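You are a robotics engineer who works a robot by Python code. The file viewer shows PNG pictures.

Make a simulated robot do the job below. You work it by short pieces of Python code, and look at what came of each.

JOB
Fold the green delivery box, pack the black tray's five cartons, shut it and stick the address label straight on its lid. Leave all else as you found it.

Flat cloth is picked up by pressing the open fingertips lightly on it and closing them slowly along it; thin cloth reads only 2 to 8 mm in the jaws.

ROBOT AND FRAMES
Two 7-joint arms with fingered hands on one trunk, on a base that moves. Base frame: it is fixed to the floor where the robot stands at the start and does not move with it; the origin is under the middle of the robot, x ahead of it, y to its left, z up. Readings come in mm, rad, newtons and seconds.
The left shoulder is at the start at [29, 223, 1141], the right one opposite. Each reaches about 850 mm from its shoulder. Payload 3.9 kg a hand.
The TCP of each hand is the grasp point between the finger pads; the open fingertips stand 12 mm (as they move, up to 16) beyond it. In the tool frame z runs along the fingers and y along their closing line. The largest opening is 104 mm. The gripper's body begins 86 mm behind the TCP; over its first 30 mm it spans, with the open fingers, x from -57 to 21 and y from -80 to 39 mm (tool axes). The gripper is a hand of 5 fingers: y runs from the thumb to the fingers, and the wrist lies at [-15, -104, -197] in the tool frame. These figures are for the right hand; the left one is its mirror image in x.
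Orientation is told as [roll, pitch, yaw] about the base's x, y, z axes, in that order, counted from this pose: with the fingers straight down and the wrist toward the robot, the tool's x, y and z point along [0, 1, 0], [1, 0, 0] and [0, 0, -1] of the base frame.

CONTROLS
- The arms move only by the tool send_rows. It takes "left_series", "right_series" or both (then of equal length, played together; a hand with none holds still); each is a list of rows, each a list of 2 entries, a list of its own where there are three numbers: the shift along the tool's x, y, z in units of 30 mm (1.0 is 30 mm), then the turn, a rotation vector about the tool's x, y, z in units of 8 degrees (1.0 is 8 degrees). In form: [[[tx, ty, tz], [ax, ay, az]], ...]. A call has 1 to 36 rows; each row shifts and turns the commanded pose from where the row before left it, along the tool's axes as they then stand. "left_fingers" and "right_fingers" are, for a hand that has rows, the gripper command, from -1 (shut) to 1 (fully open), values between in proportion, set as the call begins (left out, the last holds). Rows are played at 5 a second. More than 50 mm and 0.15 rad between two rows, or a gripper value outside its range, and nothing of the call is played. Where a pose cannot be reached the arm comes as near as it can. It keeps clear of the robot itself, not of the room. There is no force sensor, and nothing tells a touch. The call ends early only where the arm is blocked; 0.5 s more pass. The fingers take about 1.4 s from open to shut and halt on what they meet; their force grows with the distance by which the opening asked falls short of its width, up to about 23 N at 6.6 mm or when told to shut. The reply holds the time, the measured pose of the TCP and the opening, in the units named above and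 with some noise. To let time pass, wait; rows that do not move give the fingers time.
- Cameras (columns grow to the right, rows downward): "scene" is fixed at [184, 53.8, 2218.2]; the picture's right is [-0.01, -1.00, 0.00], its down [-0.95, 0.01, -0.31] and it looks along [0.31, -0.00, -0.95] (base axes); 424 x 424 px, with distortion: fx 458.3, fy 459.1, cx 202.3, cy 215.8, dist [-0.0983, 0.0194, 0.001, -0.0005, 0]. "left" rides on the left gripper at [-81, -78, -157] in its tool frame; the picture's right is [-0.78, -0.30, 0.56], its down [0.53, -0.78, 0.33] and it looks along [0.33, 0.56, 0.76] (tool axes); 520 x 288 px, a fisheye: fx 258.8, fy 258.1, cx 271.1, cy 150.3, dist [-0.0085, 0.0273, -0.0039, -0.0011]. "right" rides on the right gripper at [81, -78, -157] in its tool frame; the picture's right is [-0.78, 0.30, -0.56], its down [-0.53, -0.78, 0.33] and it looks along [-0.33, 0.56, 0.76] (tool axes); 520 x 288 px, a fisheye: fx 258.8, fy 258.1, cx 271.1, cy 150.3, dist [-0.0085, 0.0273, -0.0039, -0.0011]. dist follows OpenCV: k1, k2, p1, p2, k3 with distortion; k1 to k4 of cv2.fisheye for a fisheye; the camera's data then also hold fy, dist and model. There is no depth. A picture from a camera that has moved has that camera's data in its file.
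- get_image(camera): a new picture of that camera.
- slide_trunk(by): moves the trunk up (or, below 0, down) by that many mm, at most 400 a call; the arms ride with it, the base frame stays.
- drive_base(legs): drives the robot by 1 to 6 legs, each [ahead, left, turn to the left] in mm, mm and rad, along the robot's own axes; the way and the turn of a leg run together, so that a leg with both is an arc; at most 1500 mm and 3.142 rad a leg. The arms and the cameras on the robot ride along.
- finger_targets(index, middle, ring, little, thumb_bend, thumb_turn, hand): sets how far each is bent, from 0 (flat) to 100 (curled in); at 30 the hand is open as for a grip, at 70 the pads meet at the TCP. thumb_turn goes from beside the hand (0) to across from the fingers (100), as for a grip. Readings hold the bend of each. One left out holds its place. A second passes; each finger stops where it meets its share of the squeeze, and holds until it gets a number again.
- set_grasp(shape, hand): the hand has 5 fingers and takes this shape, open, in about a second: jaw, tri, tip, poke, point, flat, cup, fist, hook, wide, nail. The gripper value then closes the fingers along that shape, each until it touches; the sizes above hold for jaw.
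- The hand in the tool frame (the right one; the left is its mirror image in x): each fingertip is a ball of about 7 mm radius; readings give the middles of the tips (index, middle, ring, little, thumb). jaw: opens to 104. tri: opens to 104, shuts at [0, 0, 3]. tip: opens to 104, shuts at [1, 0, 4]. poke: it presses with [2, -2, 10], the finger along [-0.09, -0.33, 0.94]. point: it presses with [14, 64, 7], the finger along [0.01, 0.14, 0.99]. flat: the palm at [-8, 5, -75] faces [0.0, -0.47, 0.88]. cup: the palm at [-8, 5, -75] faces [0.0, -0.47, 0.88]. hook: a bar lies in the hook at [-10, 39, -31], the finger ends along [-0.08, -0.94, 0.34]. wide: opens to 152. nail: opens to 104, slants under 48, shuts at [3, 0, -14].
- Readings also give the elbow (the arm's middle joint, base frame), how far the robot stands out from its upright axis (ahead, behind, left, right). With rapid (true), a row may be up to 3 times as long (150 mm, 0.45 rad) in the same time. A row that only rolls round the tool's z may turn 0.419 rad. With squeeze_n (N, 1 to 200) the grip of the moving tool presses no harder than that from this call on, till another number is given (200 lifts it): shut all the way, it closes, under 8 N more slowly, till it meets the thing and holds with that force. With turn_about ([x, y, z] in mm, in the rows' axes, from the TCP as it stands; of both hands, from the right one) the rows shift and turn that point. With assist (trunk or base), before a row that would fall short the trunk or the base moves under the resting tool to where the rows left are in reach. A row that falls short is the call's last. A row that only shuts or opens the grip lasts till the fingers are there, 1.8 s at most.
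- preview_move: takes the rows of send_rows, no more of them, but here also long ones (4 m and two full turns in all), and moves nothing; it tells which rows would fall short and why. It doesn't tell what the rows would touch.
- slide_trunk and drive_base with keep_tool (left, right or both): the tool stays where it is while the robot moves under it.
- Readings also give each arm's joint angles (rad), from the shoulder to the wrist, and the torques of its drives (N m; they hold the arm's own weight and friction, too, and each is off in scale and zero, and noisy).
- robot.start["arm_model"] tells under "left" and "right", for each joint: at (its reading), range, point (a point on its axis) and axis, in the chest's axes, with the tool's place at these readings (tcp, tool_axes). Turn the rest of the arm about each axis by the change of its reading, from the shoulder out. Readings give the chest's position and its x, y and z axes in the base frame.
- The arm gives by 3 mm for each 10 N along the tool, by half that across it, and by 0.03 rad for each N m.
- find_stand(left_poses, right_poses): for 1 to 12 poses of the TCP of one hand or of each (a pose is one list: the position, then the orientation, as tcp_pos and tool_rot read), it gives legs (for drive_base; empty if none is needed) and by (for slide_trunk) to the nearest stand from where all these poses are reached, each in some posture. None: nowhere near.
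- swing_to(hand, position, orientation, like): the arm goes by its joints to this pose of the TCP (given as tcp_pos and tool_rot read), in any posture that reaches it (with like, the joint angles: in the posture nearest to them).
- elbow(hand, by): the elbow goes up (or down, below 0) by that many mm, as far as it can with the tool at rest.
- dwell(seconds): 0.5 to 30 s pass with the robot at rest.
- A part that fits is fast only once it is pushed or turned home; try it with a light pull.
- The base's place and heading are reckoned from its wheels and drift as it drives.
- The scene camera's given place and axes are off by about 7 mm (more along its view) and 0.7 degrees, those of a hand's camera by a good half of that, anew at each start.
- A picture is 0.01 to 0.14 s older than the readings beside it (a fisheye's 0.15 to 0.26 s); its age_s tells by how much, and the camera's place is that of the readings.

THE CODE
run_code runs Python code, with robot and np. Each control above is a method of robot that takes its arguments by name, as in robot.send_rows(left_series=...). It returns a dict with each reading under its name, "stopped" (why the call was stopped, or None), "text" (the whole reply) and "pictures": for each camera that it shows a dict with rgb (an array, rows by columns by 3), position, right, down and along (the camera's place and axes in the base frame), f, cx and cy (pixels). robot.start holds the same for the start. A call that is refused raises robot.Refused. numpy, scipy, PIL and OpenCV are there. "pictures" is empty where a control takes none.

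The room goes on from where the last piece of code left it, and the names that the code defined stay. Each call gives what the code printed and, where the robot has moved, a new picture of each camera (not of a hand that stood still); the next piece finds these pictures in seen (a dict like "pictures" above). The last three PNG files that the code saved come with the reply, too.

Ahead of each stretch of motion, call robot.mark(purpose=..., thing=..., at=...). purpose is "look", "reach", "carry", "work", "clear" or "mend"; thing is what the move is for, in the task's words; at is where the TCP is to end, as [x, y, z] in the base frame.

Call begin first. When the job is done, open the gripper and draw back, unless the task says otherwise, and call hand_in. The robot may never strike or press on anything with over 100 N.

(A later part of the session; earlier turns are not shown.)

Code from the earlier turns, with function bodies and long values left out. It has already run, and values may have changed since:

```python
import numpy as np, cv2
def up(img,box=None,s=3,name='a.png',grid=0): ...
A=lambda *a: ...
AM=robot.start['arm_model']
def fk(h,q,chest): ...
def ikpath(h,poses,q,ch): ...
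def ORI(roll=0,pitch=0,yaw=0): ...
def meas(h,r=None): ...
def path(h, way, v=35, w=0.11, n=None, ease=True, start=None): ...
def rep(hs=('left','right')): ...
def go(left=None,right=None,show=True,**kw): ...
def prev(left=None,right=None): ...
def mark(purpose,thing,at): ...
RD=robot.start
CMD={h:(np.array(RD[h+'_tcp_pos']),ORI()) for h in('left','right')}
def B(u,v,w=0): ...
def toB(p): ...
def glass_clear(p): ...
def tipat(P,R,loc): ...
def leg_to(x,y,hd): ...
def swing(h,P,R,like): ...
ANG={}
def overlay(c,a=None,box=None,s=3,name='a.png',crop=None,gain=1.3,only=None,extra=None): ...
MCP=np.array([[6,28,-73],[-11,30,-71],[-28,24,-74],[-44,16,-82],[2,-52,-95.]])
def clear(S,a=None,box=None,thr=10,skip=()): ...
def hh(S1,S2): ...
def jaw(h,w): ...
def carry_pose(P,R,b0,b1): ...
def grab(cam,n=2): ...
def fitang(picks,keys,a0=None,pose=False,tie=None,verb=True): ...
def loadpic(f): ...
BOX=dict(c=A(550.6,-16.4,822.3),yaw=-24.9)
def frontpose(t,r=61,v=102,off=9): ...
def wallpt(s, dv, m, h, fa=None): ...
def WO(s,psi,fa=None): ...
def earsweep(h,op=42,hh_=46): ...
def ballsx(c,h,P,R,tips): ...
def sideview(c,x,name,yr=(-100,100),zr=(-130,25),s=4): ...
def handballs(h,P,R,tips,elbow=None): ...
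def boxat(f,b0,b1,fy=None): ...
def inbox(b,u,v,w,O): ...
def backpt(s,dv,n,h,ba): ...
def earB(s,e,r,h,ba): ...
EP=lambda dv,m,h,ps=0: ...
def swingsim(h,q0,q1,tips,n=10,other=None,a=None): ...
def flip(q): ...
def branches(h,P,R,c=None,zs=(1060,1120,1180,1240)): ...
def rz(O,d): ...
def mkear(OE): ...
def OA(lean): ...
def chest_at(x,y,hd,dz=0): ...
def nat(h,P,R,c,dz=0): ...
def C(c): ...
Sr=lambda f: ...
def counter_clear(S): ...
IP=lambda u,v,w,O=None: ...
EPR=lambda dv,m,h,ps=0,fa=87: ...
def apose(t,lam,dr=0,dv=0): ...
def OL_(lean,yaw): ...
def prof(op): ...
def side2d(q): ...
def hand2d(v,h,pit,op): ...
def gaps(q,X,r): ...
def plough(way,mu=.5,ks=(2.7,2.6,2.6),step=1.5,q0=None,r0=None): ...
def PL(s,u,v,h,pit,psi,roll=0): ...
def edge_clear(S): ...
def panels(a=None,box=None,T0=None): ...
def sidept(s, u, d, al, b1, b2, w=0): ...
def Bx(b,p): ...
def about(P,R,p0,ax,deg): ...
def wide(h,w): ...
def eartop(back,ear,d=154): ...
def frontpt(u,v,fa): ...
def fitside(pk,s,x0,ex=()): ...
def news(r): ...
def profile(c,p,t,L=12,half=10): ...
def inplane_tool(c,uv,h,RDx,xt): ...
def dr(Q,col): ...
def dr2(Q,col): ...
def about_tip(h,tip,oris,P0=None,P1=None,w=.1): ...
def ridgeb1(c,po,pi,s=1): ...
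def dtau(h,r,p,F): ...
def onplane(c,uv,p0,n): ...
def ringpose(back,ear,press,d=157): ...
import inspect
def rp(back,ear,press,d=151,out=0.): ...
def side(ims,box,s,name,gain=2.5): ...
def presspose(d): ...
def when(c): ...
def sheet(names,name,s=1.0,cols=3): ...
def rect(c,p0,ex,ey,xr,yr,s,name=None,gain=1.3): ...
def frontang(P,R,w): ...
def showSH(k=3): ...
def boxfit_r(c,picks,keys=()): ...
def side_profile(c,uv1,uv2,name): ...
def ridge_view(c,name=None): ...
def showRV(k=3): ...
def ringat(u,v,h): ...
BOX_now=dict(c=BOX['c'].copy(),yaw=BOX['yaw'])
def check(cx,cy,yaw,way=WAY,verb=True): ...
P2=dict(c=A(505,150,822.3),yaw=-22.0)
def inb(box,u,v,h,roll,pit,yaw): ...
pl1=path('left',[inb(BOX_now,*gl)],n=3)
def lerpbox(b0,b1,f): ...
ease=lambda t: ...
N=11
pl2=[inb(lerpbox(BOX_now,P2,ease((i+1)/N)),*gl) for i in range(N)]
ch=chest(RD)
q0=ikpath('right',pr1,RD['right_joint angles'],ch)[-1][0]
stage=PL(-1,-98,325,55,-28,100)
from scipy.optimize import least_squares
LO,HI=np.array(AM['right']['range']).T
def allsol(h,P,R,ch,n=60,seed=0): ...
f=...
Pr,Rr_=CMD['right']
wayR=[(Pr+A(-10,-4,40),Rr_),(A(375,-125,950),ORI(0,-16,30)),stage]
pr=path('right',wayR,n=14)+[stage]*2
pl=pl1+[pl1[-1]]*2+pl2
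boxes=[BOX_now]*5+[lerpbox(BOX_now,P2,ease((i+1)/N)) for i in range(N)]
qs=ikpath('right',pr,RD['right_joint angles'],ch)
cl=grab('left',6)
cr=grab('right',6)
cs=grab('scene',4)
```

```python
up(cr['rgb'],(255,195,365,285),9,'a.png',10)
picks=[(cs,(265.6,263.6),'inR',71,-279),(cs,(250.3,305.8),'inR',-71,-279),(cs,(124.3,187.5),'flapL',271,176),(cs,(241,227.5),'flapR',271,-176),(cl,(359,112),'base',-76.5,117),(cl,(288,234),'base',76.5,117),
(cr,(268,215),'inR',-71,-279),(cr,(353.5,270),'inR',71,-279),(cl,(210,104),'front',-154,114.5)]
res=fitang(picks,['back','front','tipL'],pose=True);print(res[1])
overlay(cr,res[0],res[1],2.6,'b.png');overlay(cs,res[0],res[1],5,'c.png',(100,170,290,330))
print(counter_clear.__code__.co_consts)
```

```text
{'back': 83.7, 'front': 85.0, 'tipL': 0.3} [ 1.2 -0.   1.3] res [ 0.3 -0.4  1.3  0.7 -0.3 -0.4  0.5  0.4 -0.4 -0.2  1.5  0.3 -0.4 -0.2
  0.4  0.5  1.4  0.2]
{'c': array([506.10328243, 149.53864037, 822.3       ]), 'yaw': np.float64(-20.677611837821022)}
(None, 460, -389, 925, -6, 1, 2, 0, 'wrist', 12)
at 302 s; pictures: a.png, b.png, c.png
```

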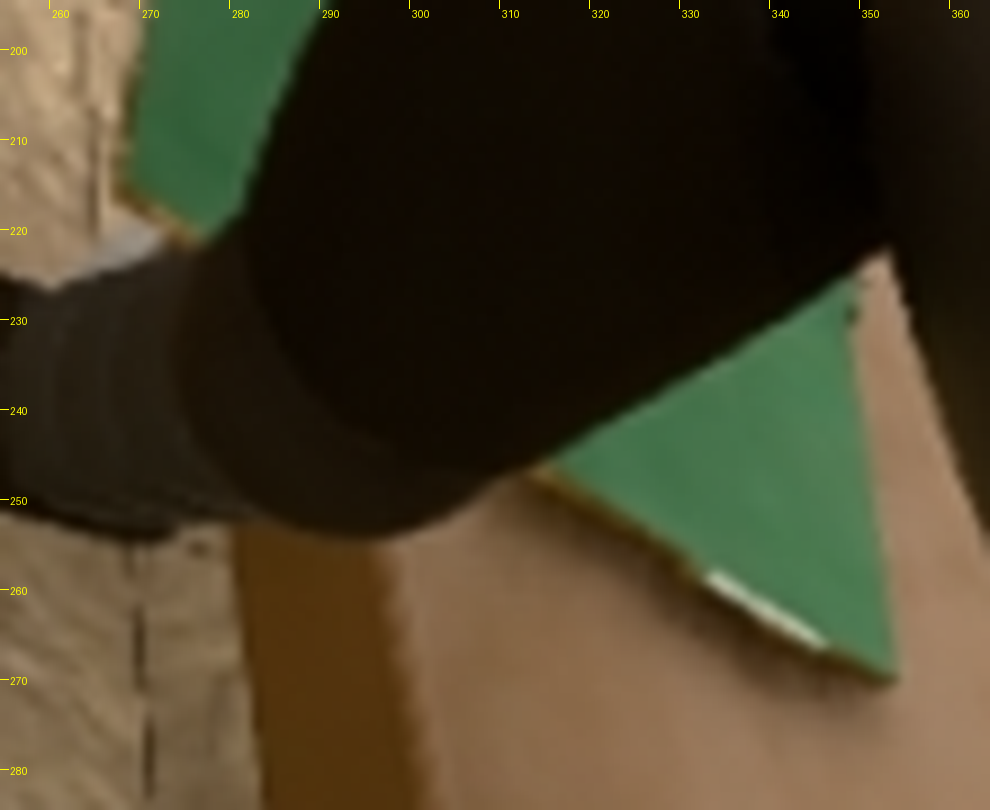

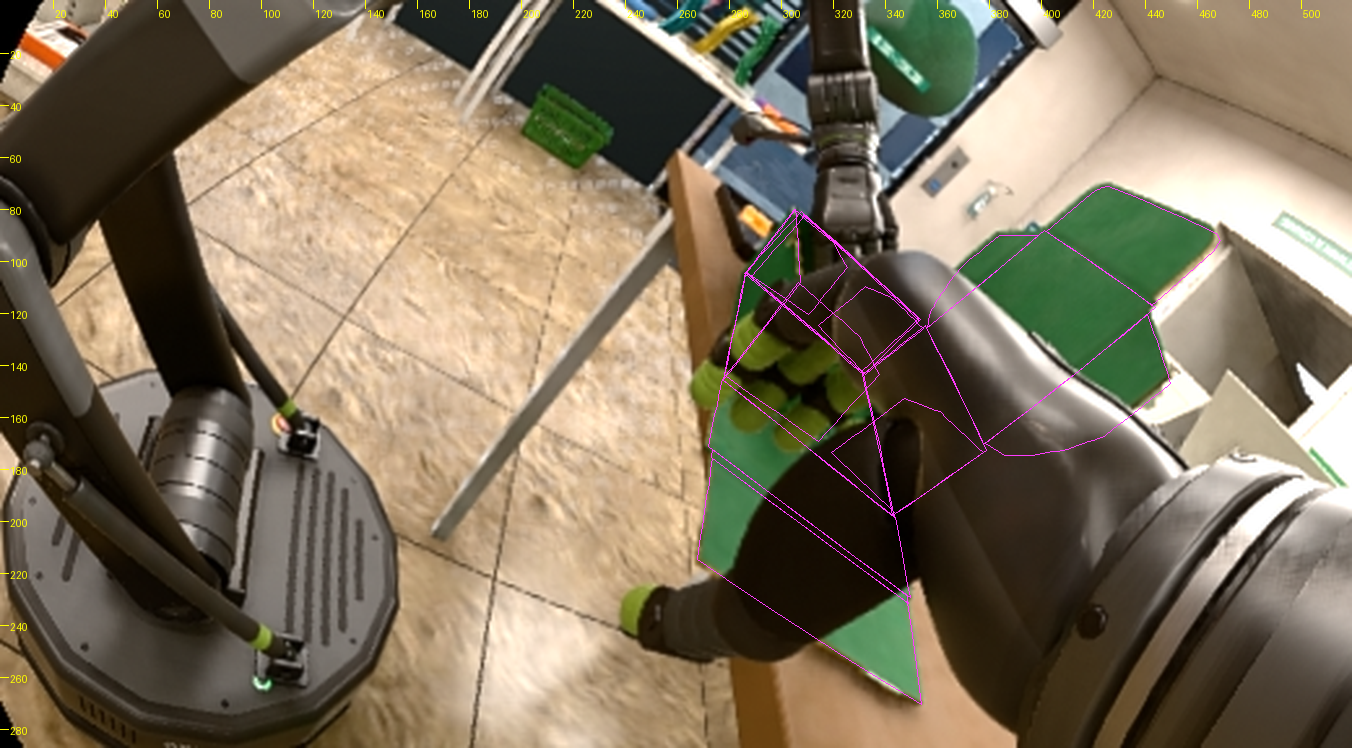

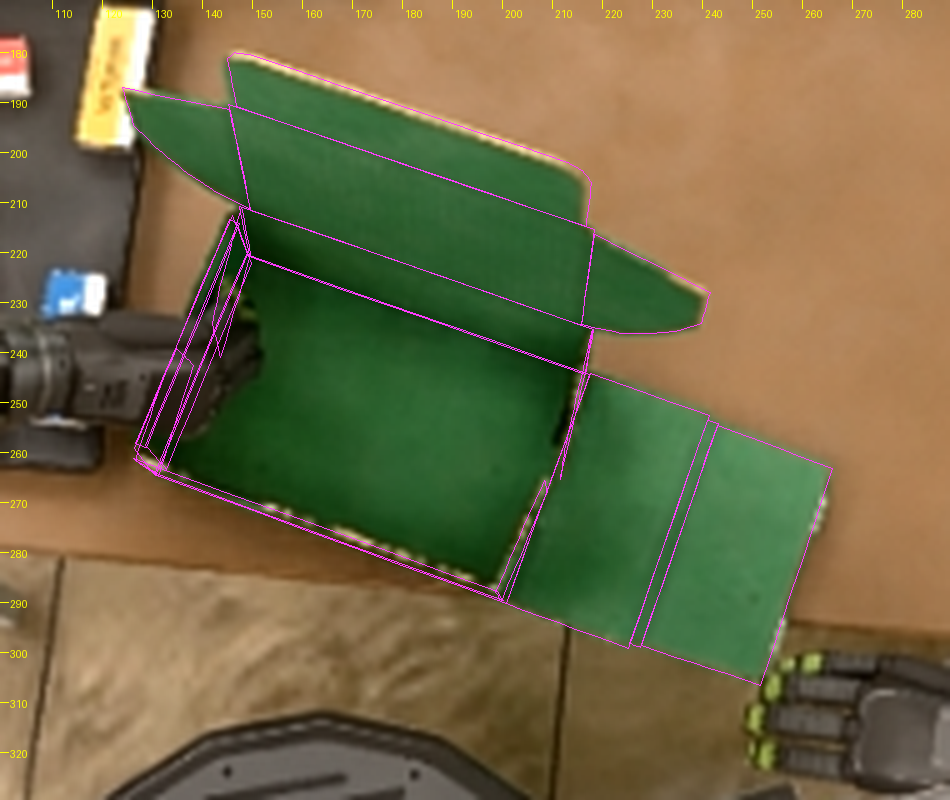

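```python
a,bx=res;BOX.update(c=bx['c'].copy(),yaw=float(bx['yaw']));ANG.update(back=83.7,front=85.0)
W1=[(-98,332,15,-22,100),(-98,332,-76,-22,100),(-98,297,-78,-28,100),(-98,284,-32,-28,100),(-98,266,22,-28,100),(-98,236,60,-28,100)]
pr=path('right',[PL(-1,*w) for w in W1],v=26)
qs=ikpath('right',pr,RD['right_joint angles'],ch)
for (P,R),q in zip(pr,qs):
    S=handballs('right',P,R,RD['right_fingertips'],fk('right',q[0],ch)[2][3])
    print(toB(P).round(0),q[0].round(1),clear(S,thr=9),counter_clear(S),edge_clear(S))
prev(right=pr)
print(plough([(297,-78,-28,62),(284,-32,-28,62),(266,22,-28,62),(236,60,-28,62)]) [-1][:5])
print(toB(meas('left')[0]).round(1))
```

```text
[-102. -328.   40.] [-0.5  1.8 -1.1  1.8  0.5  1.   0. ]  (42, 'wrist') (71, 'ringT')
[ -99. -331.   23.] [-0.5  1.7 -1.   1.8  0.4  0.9  0.1]  (41, 'wrist') (55, 'littleT')
[ -98. -332.    4.] [-0.5  1.7 -1.   1.7  0.4  0.9  0.1]  (30, 'wrist') (41, 'littleT')
[ -98. -332.  -22.] [-0.4  1.6 -1.   1.6  0.3  0.9  0.2] inR/ring2:6 inR/littleT:6 inR/ringT:8 (20, 'wrist') (29, 'littleT')
[ -98. -332.  -51.] [-0.4  1.5 -1.   1.5  0.2  0.9  0.2] inR/ring1:6 inR/ring2:7 (17, 'wrist') (28, 'little1')
[ -98. -332.  -72.] [-0.4  1.4 -1.   1.5  0.1  0.9  0.2]  (17, 'wrist') (28, 'little1')
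[ -98. -321.  -77.] [-0.3  1.3 -1.   1.4  0.1  0.9  0.3]  (23, 'wrist') (24, 'palm')
[ -98. -295.  -77.] [-0.3  1.3 -1.   1.4  0.1  1.   0.3] inR/ring1:0 inR/little1:8 (39, 'wrist') (17, 'palm')
[ -98. -288.  -50.] [-0.3  1.4 -1.   1.5  0.1  0.9  0.3] inR/little2:-7 inR/little1:-5 inR/ring2:-4 inR/ring1:-1 (46, 'wrist') (17, 'little2')
[ -98. -281.  -23.] [-0.3  1.5 -1.   1.7  0.2  0.9  0.2] inR/ring2:-1 inR/ringT:-1 inR/littleT:-1 inR/little2:4 (52, 'wrist') (17, 'littleT')
[ -98. -275.   -0.] [-0.4  1.5 -1.   1.7  0.3  0.9  0.2]  (61, 'wrist') (30, 'littleT')
[ -98. -268.   19.] [-0.4  1.6 -1.   1.8  0.3  0.9  0.2]  (72, 'wrist') (44, 'ringT')
[ -98. -259.   35.] [-0.3  1.7 -1.   1.9  0.3  0.8  0.2]  (83, 'fore') (56, 'ringT')
[ -98. -248.   48.] [-0.3  1.7 -1.   1.9  0.4  0.8  0.2]  (92, 'fore') (61, 'thumbT')
[ -98. -236.   60.] [-0.3  1.7 -1.   2.   0.4  0.8  0.2]  (101, 'fore') (64, 'thumbT')
15 rows: every row is in reach
right fingertips at the last pose, as now bent (base frame): [[331.0, -1.0, 897.0], [348.0, -4.0, 897.0], [363.0, -8.0, 901.0], [377.0, -15.0, 912.0], [324.0, -69.0, 862.0]]
(array([236.,  60., -28.,  62.]), array([48., 12.,  9.]), array([201., 136.]), ' If@55:0.6N', np.float64(0.6))
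[ 12.5 110.6  26.1]
at 302 s; pictures: scene
```

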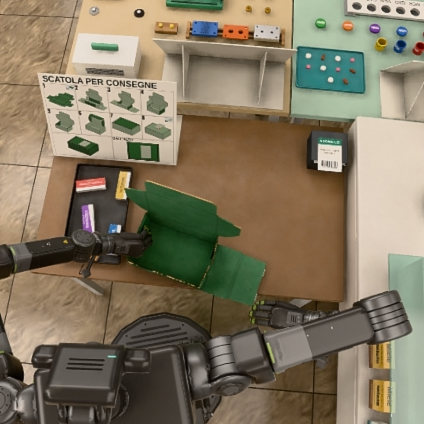

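```python
W2=[(297,-78,-28,62),(284,-32,-28,62),(266,22,-28,62),(236,60,-28,62),(224,80,-28,62),(203,98,-28,62),(174,110,-30,62),(144,112,-32,62),(118,102,-33,62),(100,86,-32,62),(92.5,70,-29,62),(89,57,-11,62)]
out=plough(W2)
for o in out: print(o[:5])
def planedist(w,ang):
    al,b1,b2=ang;P,R=PL(-1,*w)
    p0=A(*sidept(-1,0,203,al,b1,b2));p1=A(*sidept(-1,0,279,al,b1,b2));t=(p1-p0)/np.linalg.norm(p1-p0);n=np.cross(A(1,0,0.),t)
    if n[2]>0 and al+b1+b2<90: n=-n
    d={}
    for nme,c_,rad in handballs('right',P,R,RD['right_fingertips']):
        f_=nme.rstrip('12T')
        if f_ in('index','middle','ring','little'):
            x=toB(c_)-p0
            if x@t<80: d[f_]=min(d.get(f_,(99,0)),(round(x@n-rad,1),round(toB(c_)[0])))
    return d
for w,o in(((-94,266,22,-28,100),out[1]),((-94,236,60,-28,100),out[2]),((-94,236,60,-28,104),out[2]),((-94,224,80,-28,100),out[3])):
    print(w,planedist(w,o[1]))
```

```text
(array([284., -32., -28.,  62.]), array([12.,  5.,  4.]), array([273.,  46.]), ' Ib@77:0.3N', np.float64(0.4))
(array([266.,  22., -28.,  62.]), array([32.,  7.,  6.]), array([244., 100.]), ' If@50:0.5N', np.float64(0.5))
(array([236.,  60., -28.,  62.]), array([48., 12.,  9.]), array([201., 136.]), ' If@55:0.6N', np.float64(0.6))
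(array([224.,  80., -28.,  62.]), array([54., 14., 10.]), array([181., 145.]), ' If@41:0.7N', np.float64(0.7))
(array([203.,  98., -28.,  62.]), array([63., 16., 12.]), array([152., 154.]), ' If@50:0.7N', np.float64(0.7))
(array([174., 110., -30.,  62.]), array([69., 23., 18.]), array([120., 153.]), ' If@60:0.7N', np.float64(0.7))
(array([144., 112., -32.,  62.]), array([77., 26., 21.]), array([ 89., 147.]), ' If@51:0.9N', np.float64(0.9))
(array([118., 102., -33.,  62.]), array([86., 32., 26.]), array([ 58., 130.]), ' If@50:1.0N', np.float64(1.0))
(array([100.,  86., -32.,  62.]), array([90., 42., 33.]), array([ 38., 103.]), ' If@50:1.2N', np.float64(1.2))
(array([ 92.,  70., -29.,  62.]), array([90., 52., 43.]), array([35., 76.]), ' If@53:1.4N', np.float64(1.4))
(array([ 89.,  57., -11.,  62.]), array([88., 62., 54.]), array([43., 49.]), ' Ot@79:0.4N If@65:1.3N', np.float64(1.4))
(-94, 266, 22, -28, 100) {'index': (np.float64(7.0), -105), 'middle': (np.float64(-5.7), -90), 'ring': (np.float64(-2.1), -72), 'little': (np.float64(14.6), -53)}
(-94, 236, 60, -28, 100) {'index': (np.float64(8.2), -105), 'middle': (np.float64(-6.3), -90), 'ring': (np.float64(-0.8), -72), 'little': (np.float64(8.2), -58)}
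(-94, 236, 60, -28, 104) {'index': (np.float64(8.9), -106), 'middle': (np.float64(-6.5), -92), 'ring': (np.float64(-2.1), -75), 'little': (np.float64(6.0), -61)}
(-94, 224, 80, -28, 100) {'index': (np.float64(9.3), -105), 'middle': (np.float64(-5.1), -90), 'ring': (np.float64(0.8), -72), 'little': (np.float64(5.5), -58)}
at 302 s; pictures: none, as the robot has not moved
```

```python
for psi,u in((112,-86),(118,-82),(124,-78)):
    for w,o in(((u,266,22,-28,psi),out[1]),((u,236,60,-28,psi),out[2]),((u,224,80,-28,psi),out[3])):
        print(w,{k:(float(v[0]),v[1]) for k,v in planedist(w,o[1]).items()})
print(MCP)
up(np.clip(np.asarray(cs['rgb'],float)*1.5,0,255).astype(np.uint8),(240,290,310,335),14,'a.png',5)
```

```text
(-86, 266, 22, -28, 112) {'index': (9.0, -102), 'middle': (-5.7, -90), 'ring': (-4.8, -72), 'little': (8.8, -49)}
(-86, 236, 60, -28, 112) {'index': (10.8, -102), 'middle': (-6.3, -90), 'ring': (-4.4, -72), 'little': (2.0, -58)}
(-86, 224, 80, -28, 112) {'index': (12.1, -102), 'middle': (-5.2, -90), 'ring': (-2.9, -72), 'little': (-1.1, -58)}
(-82, 266, 22, -28, 118) {'index': (10.3, -100), 'middle': (-5.2, -90), 'ring': (-5.7, -72), 'little': (6.1, -47)}
(-82, 236, 60, -28, 118) {'index': (12.4, -100), 'middle': (-5.7, -90), 'ring': (-5.6, -72), 'little': (-0.5, -59)}
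(-82, 224, 80, -28, 118) {'index': (13.8, -100), 'middle': (-4.5, -90), 'ring': (-4.2, -72), 'little': (-3.6, -59)}
(-78, 266, 22, -28, 124) {'index': (11.7, -98), 'middle': (-4.5, -90), 'ring': (-6.3, -72), 'little': (3.1, -35)}
(-78, 236, 60, -28, 124) {'index': (14.3, -98), 'middle': (-4.7, -90), 'ring': (-6.4, -72), 'little': (-2.5, -60)}
(-78, 224, 80, -28, 124) {'index': (15.8, -98), 'middle': (-3.5, -90), 'ring': (-5.0, -72), 'little': (-5.7, -60)}
[[  6.  28. -73.]
 [-11.  30. -71.]
 [-28.  24. -74.]
 [-44.  16. -82.]
 [  2. -52. -95.]]
at 302 s; pictures: a.png
```

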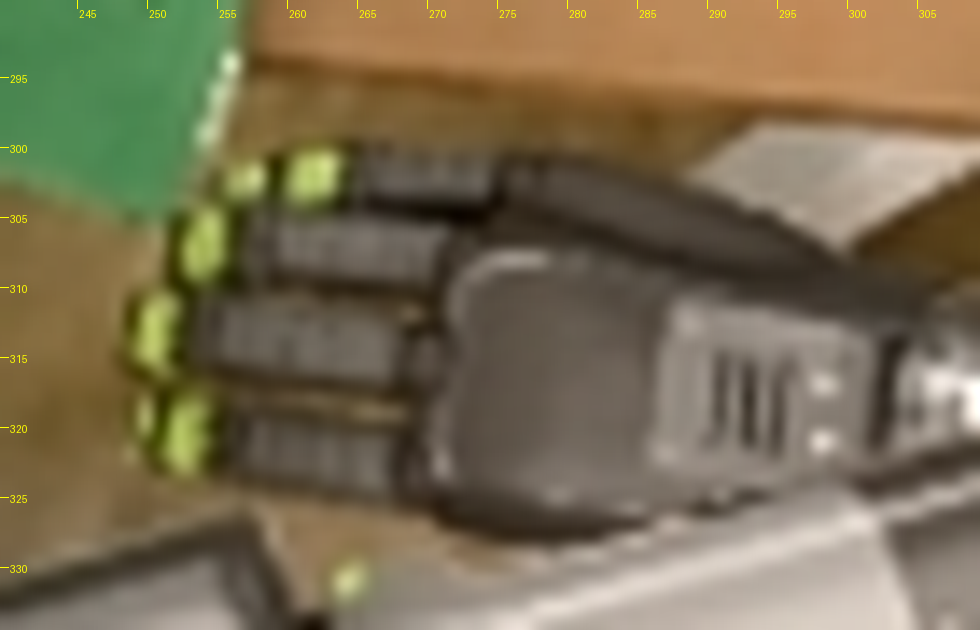

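```python
W1=[(-96,332,15,-22,100),(-95,332,-76,-22,100),(-93,297,-78,-28,100),(-92,284,-32,-28,100),(-83,268,20,-28,106),(-73,240,58,-28,122)]
pr=path('right',[PL(-1,*w) for w in W1],v=26)
holdL=(B(14,108,13),ORI(43,-1,-114))
pl=path('left',[holdL],n=4)
print(len(pr),min(edge_clear(handballs('right',P,R,RD['right_fingertips'])) for P,R in pr))
mark('work','green delivery box',pr[-1][0])
r=go(left=pl,right=pr,left_fingers=-1,squeeze_n=5)
cl=grab('left',6);cr=grab('right',6);cs=grab('scene',4)
aa=dict(outR=48,rollR=21)
overlay(cr,aa,None,2.6,'a.png');overlay(cs,aa,None,5,'b.png',(100,170,290,330));overlay(cl,aa,None,2.6,'c.png')
```

```text
16 (11, 'littleT')
t 305.7 stopped None
left tcp [555.9 248.8 842.5] rpy [  43.3   -0.3 -114.5] err [-1.4  3.2  7.2] [ 0.5 -0.6 -0.5] w 4.4 elbow [375.2, 604.8, 1185.1]
   q [1.335, 0.365, -2.147, 1.546, 0.103, 0.089, 0.15] tau [10.0, -1.98, 0.83, 0.99, -0.1, 0.11, -0.08] bend [70.0, 71.0, 71.0, 71.0, 65.0, 100.0]
   tips [[-5.7, 6.1, 4.4], [10.5, 6.6, 1.9], [28.0, 4.7, -0.3], [42.0, 2.8, -11.9], [1.0, -15.7, 2.6]]
right tcp [353.  -48.7 881.5] rpy [ -0.3 -28.2 101.6] err [-0.1  0.5  1.2] [ 0.2 -0.3  0.1] w 63.0 elbow [245.7, -304.4, 1251.3]
   q [-0.243, 1.576, -0.717, 1.803, -0.307, 1.014, 0.723] tau [4.84, 13.37, 4.87, 1.39, 0.7, 0.91, 0.15] bend [46.0, 46.0, 46.0, 46.0, 45.0, 99.0]
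   tips [[5.9, 38.1, 3.4], [-11.4, 38.3, 4.3], [-27.9, 38.2, 0.0], [-41.8, 40.0, -11.6], [0.3, -38.3, 3.5]]
at 306 s; pictures: scene, right, left, a.png, b.png, c.png
```

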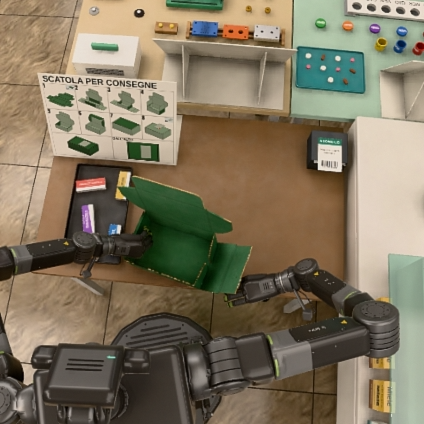

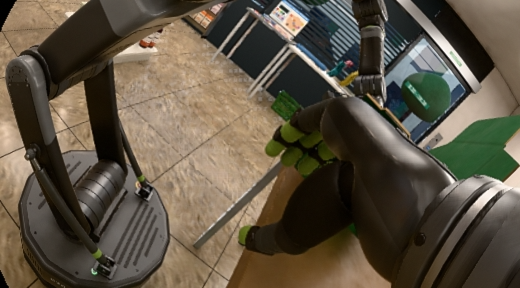

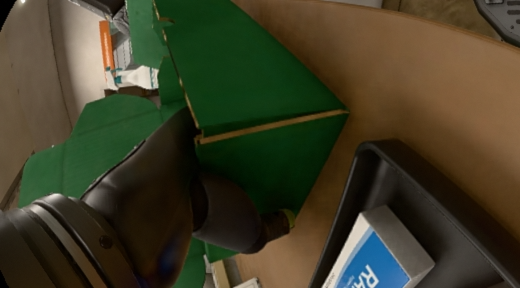

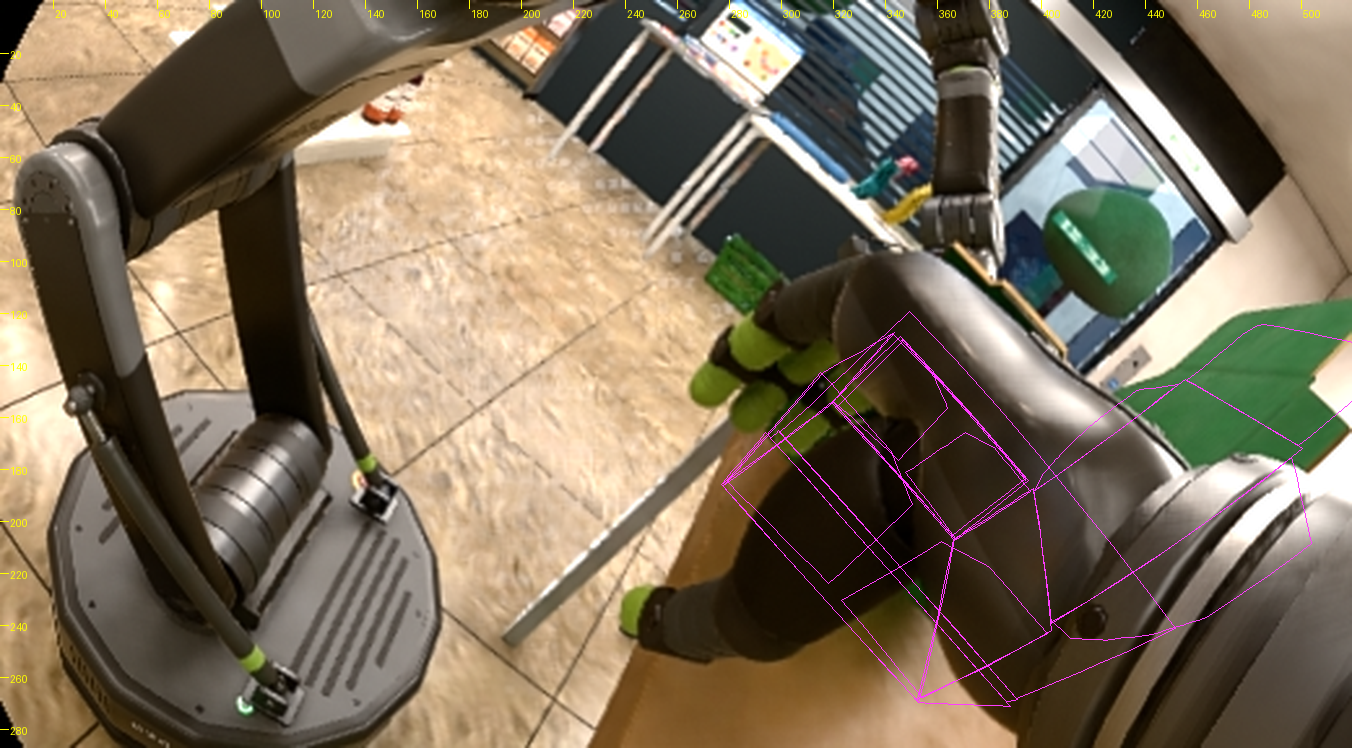

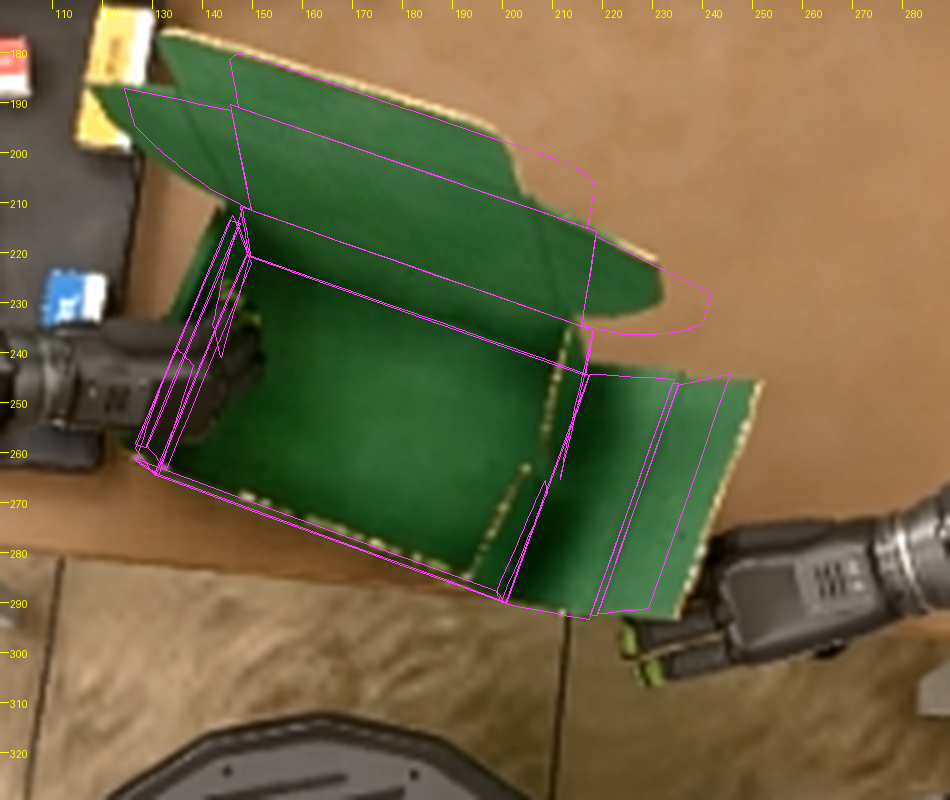

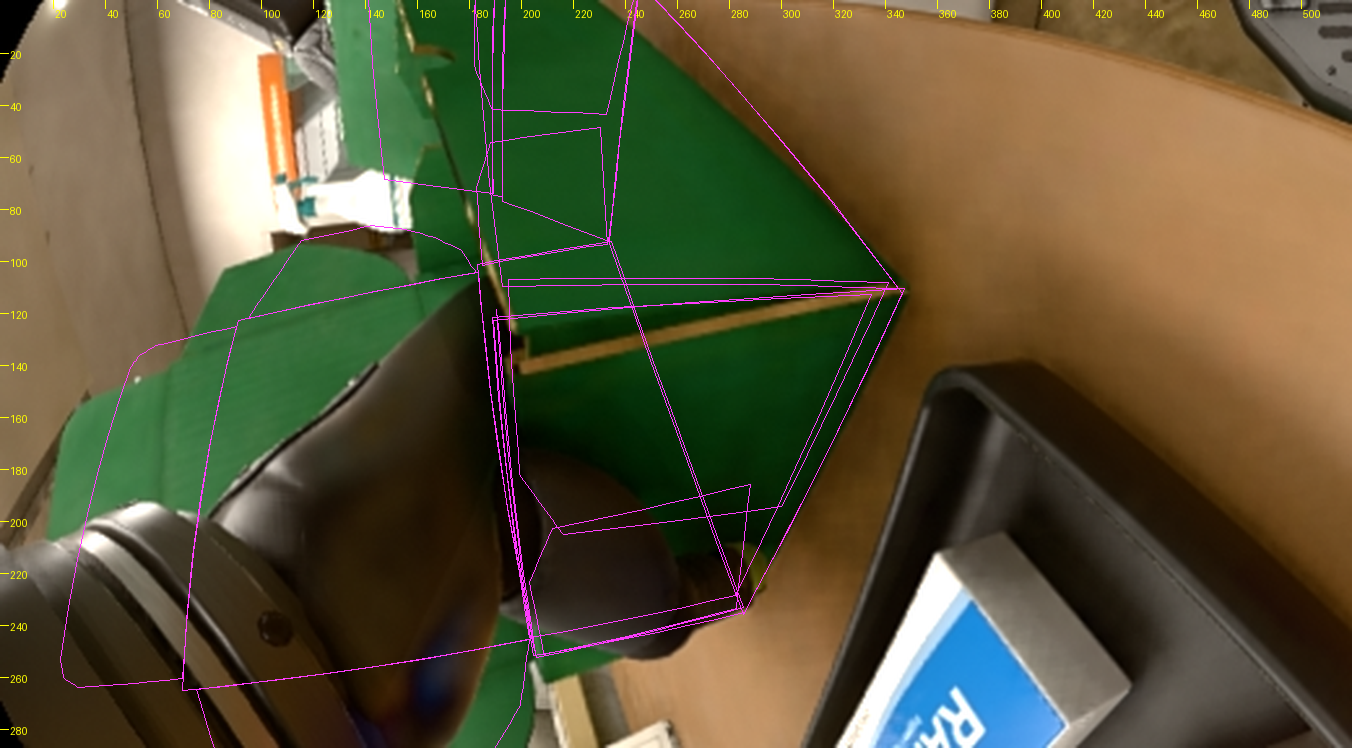

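```python
Pm,Rm=meas('left');print(toB(Pm).round(1))
holdL=(B(13,111,17),ORI(43,8,-114))
pl=path('left',[holdL],n=4);prev(left=pl)
r=go(left=pl,left_fingers=-1,squeeze_n=16)
cl=grab('left',6);cr=grab('right',6);cs=grab('scene',4)
overlay(cs,aa,None,5,'b.png',(100,170,290,330));overlay(cl,aa,None,2.6,'c.png')
up(np.clip(np.asarray(cs['rgb'],float)*1.3,0,255).astype(np.uint8),(195,230,275,315),11,'a.png',5)
```

```text
[ 11.5 110.5  20.2]
4 rows: every row is in reach
left fingertips at the last pose, as now bent (base frame): [[553.0, 246.0, 833.0], [562.0, 240.0, 847.0], [571.0, 234.0, 860.0], [573.0, 233.0, 878.0], [566.0, 263.0, 842.0]]
t 307.1 stopped None
left tcp [557.5 248.9 844.1] rpy [  43.7    8.1 -114.4] err [0.  0.1 4.8] [-0.1 -0.7 -0.5] w 3.0 elbow [391.1, 591.9, 1205.8]
   q [1.417, 0.305, -2.234, 1.613, 0.117, -0.07, 0.15] tau [13.86, 0.59, 3.21, 0.94, -0.19, -0.17, -0.13] bend [68.0, 71.0, 71.0, 72.0, 65.0, 100.0]
   tips [[-6.0, 7.8, 5.4], [10.8, 5.2, 3.3], [27.0, 4.1, -1.3], [42.9, 1.7, -12.1], [-0.1, -13.6, 3.2]]
at 307 s; pictures: scene, left, b.png, c.png, a.png
```

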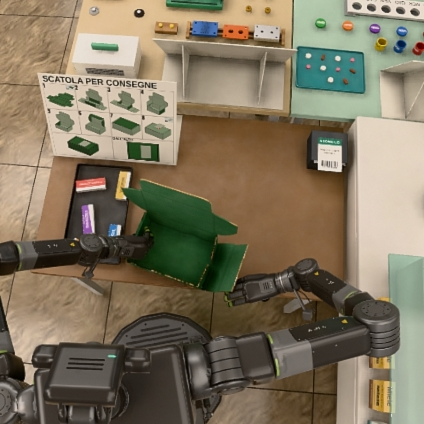

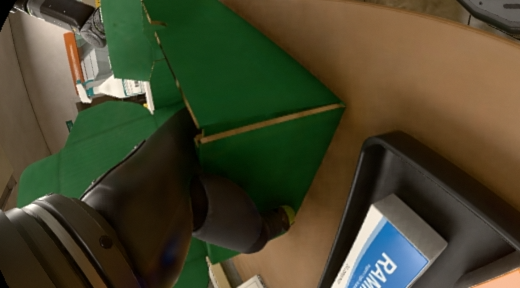

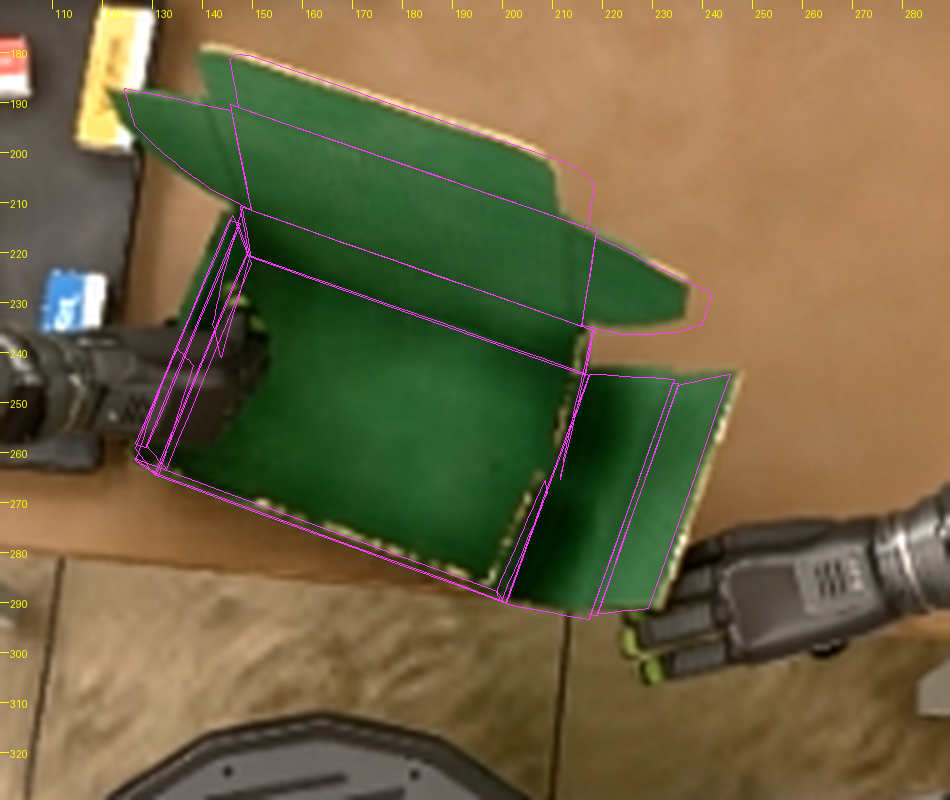

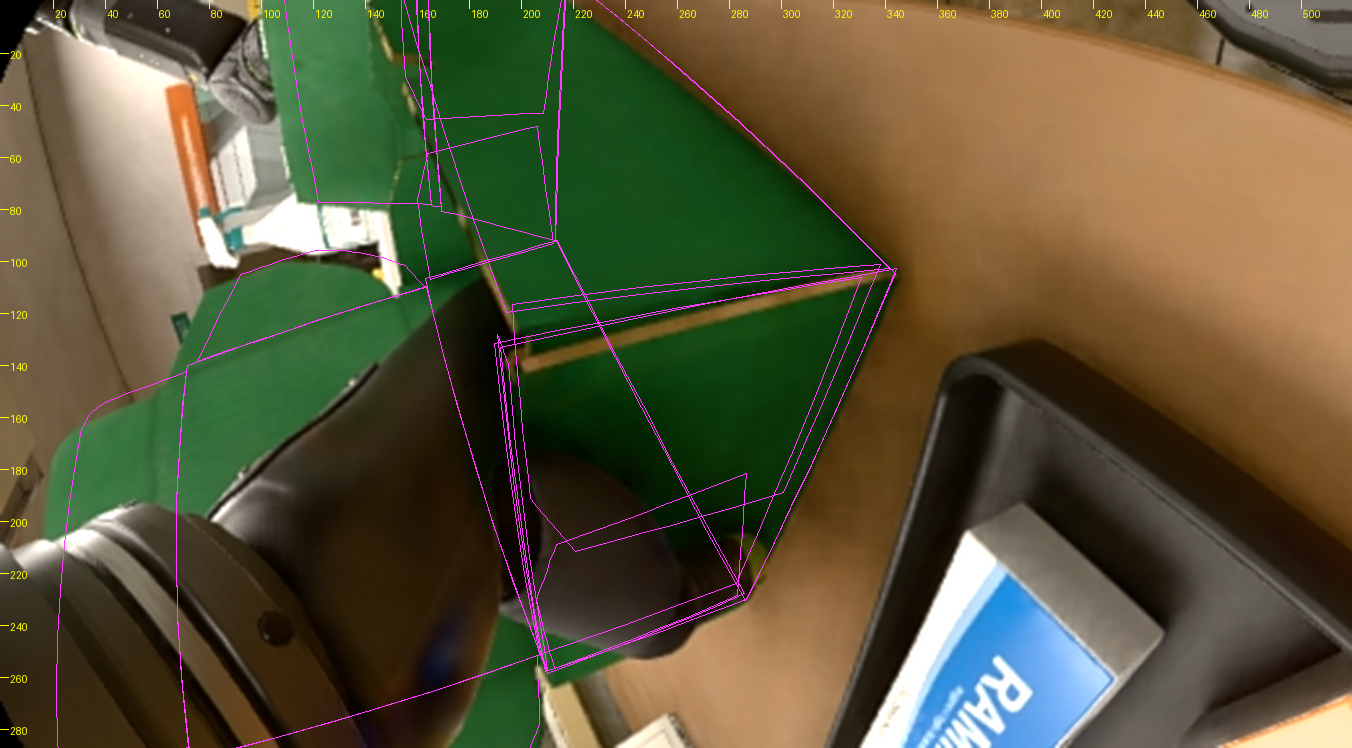

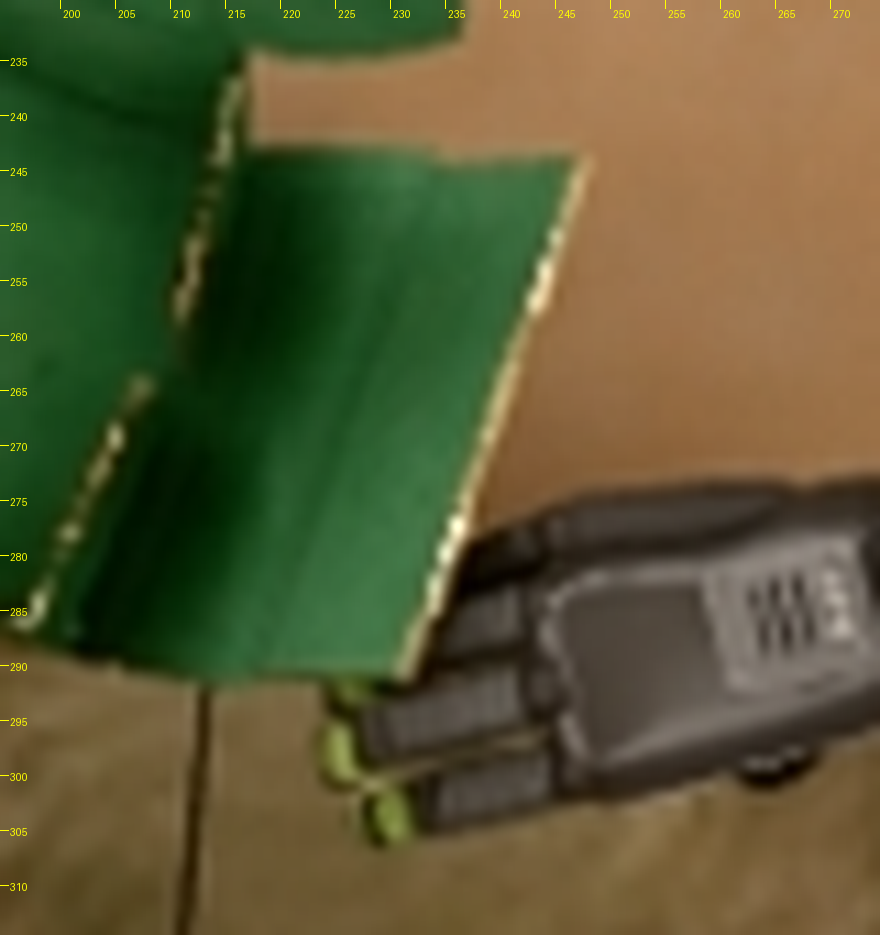

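```python
import inspect
cs=grab('scene',3);cr=grab('right',2);cl=grab('left',2)
print(type(cs),cs.keys())
up(cs['rgb'],(40,120,330,400),3,'a.png')
up(cr['rgb'],None,2,'b.png')
up(cl['rgb'],None,2,'c.png')
print({k:RD[k] for k in RD if k not in('text','pictures')})
```

```text
<class 'dict'> dict_keys(['position', 'right', 'down', 'along', 'f', 'cx', 'cy', 'fy', 'dist', 'model', 'age_s', 'rgb', 'name', 'sess'])
{'stopped': None, 'time': 307.1, 'left_tcp_pos': [557.5, 248.9, 844.1], 'left_tool_rot': [0.762, 0.142, -1.996], 'left_width': 3.0, 'left_shape': 'jaw', 'left_bend': [68.0, 71.0, 71.0, 72.0, 65.0, 100.0], 'left_fingertips': [[-6.0, 7.8, 5.4], [10.8, 5.2, 3.3], [27.0, 4.1, -1.3], [42.9, 1.7, -12.1], [-0.1, -13.6, 3.2]], 'left_joint angles': [1.417, 0.305, -2.234, 1.613, 0.117, -0.07, 0.15], 'left_joint torques': [13.86, 0.59, 3.21, 0.94, -0.19, -0.17, -0.13], 'left_elbow': [391.1, 591.9, 1205.8], 'right_tcp_pos': [353.3, -48.6, 881.6], 'right_tool_rot': [-0.003, -0.491, 1.772], 'right_width': 62.9, 'right_shape': 'wide', 'right_bend': [46.0, 46.0, 46.0, 46.0, 45.0, 99.0], 'right_fingertips': [[5.9, 38.1, 3.4], [-11.4, 38.3, 4.3], [-26.7, 38.4, 0.4], [-41.8, 40.0, -11.6], [0.3, -38.3, 3.5]], 'right_joint angles': [-0.243, 1.58, -0.717, 1.808, -0.304, 1.009, 0.721], 'right_joint torques': [4.4, 14.14, 4.52, 1.75, 0.74, 1.01, 0.07], 'right_elbow': [245.5, -301.4, 1250.8], "left joints allow a turn about the tool's z of": [0.349, -1.745], 'trunk travel left (down, up)': [-381.0, 10.0], 'robot x, y, heading': [122.3, 234.6, 0.177], 'stands out': [452.0, 310.0, 379.0, 611.0], 'chest position': [96.9, 226.8, 1267.0], 'chest axes': [[0.9846, 0.1747, -0.001], [-0.1747, 0.9846, 0.0021], [0.0014, -0.0019, 1.0]]}
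at 307 s; pictures: a.png, b.png, c.png
```

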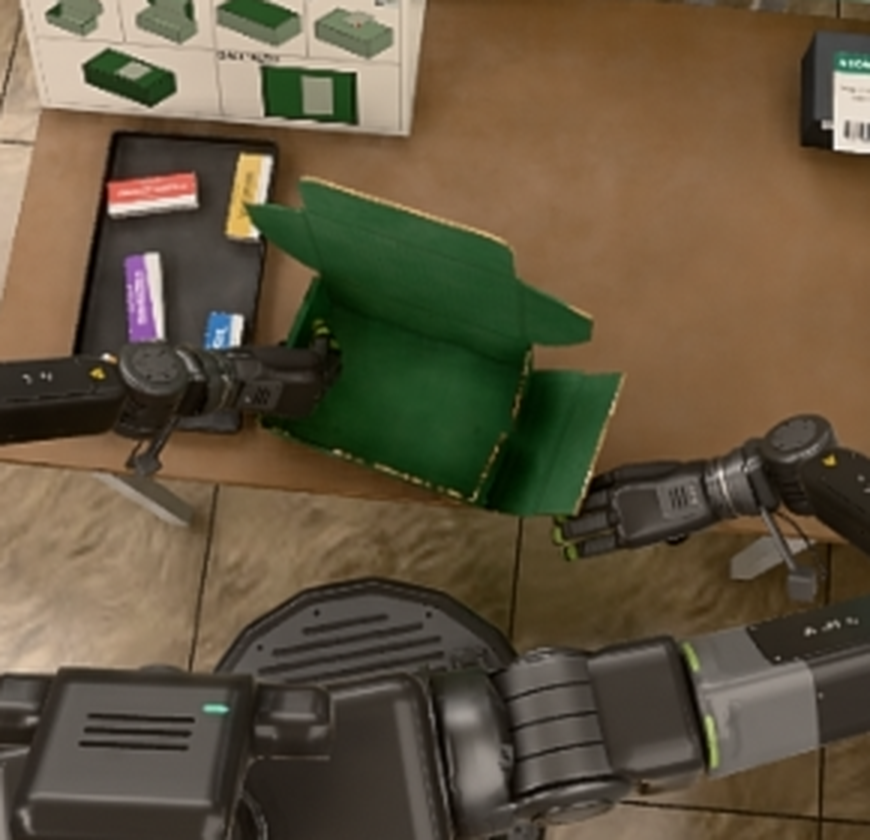

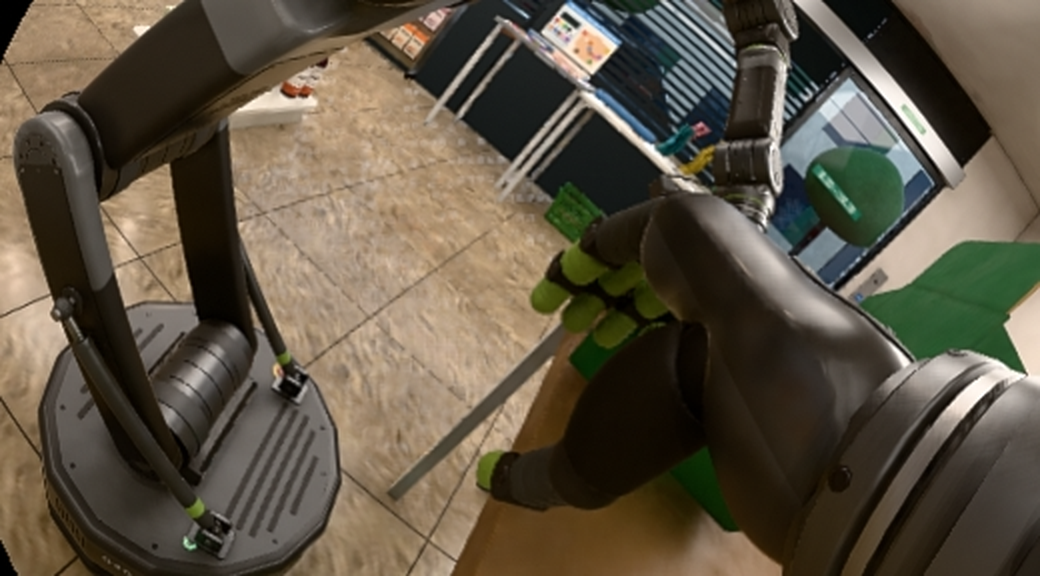

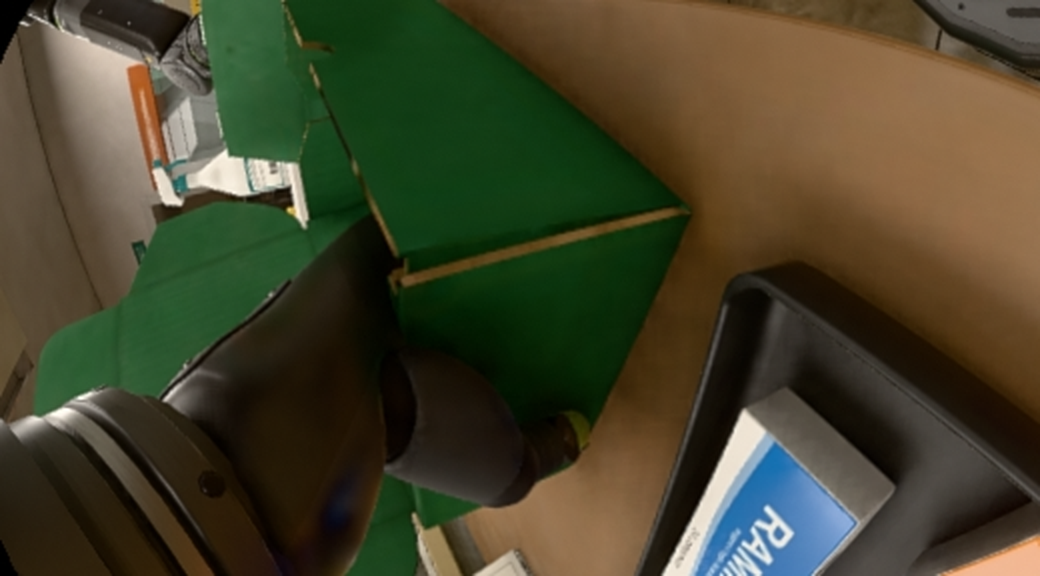

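```python
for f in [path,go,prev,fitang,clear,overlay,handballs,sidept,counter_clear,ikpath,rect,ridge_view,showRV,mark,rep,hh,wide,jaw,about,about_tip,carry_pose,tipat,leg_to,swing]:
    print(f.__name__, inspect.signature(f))
a=dict(ANG);a.update(outR=45,rollR=20)
overlay(cs,a,None,5,'a.png',crop=(110,160,290,320))
overlay(cl,a,None,3,'b.png',crop=(0,0,360,288))
print(ANG)
way=[PL(-1,-50,228,76,-28,122),PL(-1,-18,212,92,-28,108),PL(-1,-14,190,105,-29,94),PL(-1,-14,174,110,-30,90),PL(-1,-14,144,112,-32,90),PL(-1,-14,118,102,-33,90)]
rows=path('right',way,v=30)
print(len(rows))
print(prev(right=rows[:36]))
```

```text
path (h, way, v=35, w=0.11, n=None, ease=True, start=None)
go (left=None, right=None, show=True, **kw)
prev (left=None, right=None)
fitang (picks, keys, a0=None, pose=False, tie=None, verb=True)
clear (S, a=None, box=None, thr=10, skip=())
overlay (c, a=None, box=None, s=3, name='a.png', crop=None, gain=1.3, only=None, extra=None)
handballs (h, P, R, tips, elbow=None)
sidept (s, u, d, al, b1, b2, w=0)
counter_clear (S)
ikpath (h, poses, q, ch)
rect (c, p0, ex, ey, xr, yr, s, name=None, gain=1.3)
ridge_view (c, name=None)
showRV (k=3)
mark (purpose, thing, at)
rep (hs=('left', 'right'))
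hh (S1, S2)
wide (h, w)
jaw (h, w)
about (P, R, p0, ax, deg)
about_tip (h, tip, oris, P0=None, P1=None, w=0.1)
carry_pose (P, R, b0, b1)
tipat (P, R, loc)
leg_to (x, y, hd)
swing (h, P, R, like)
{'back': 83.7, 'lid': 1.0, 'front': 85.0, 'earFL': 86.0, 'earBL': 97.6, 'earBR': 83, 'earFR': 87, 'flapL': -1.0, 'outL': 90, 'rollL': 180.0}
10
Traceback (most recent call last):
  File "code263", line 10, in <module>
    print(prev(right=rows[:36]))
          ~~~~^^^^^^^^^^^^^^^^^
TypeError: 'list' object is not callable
at 307 s; pictures: a.png, b.png
```

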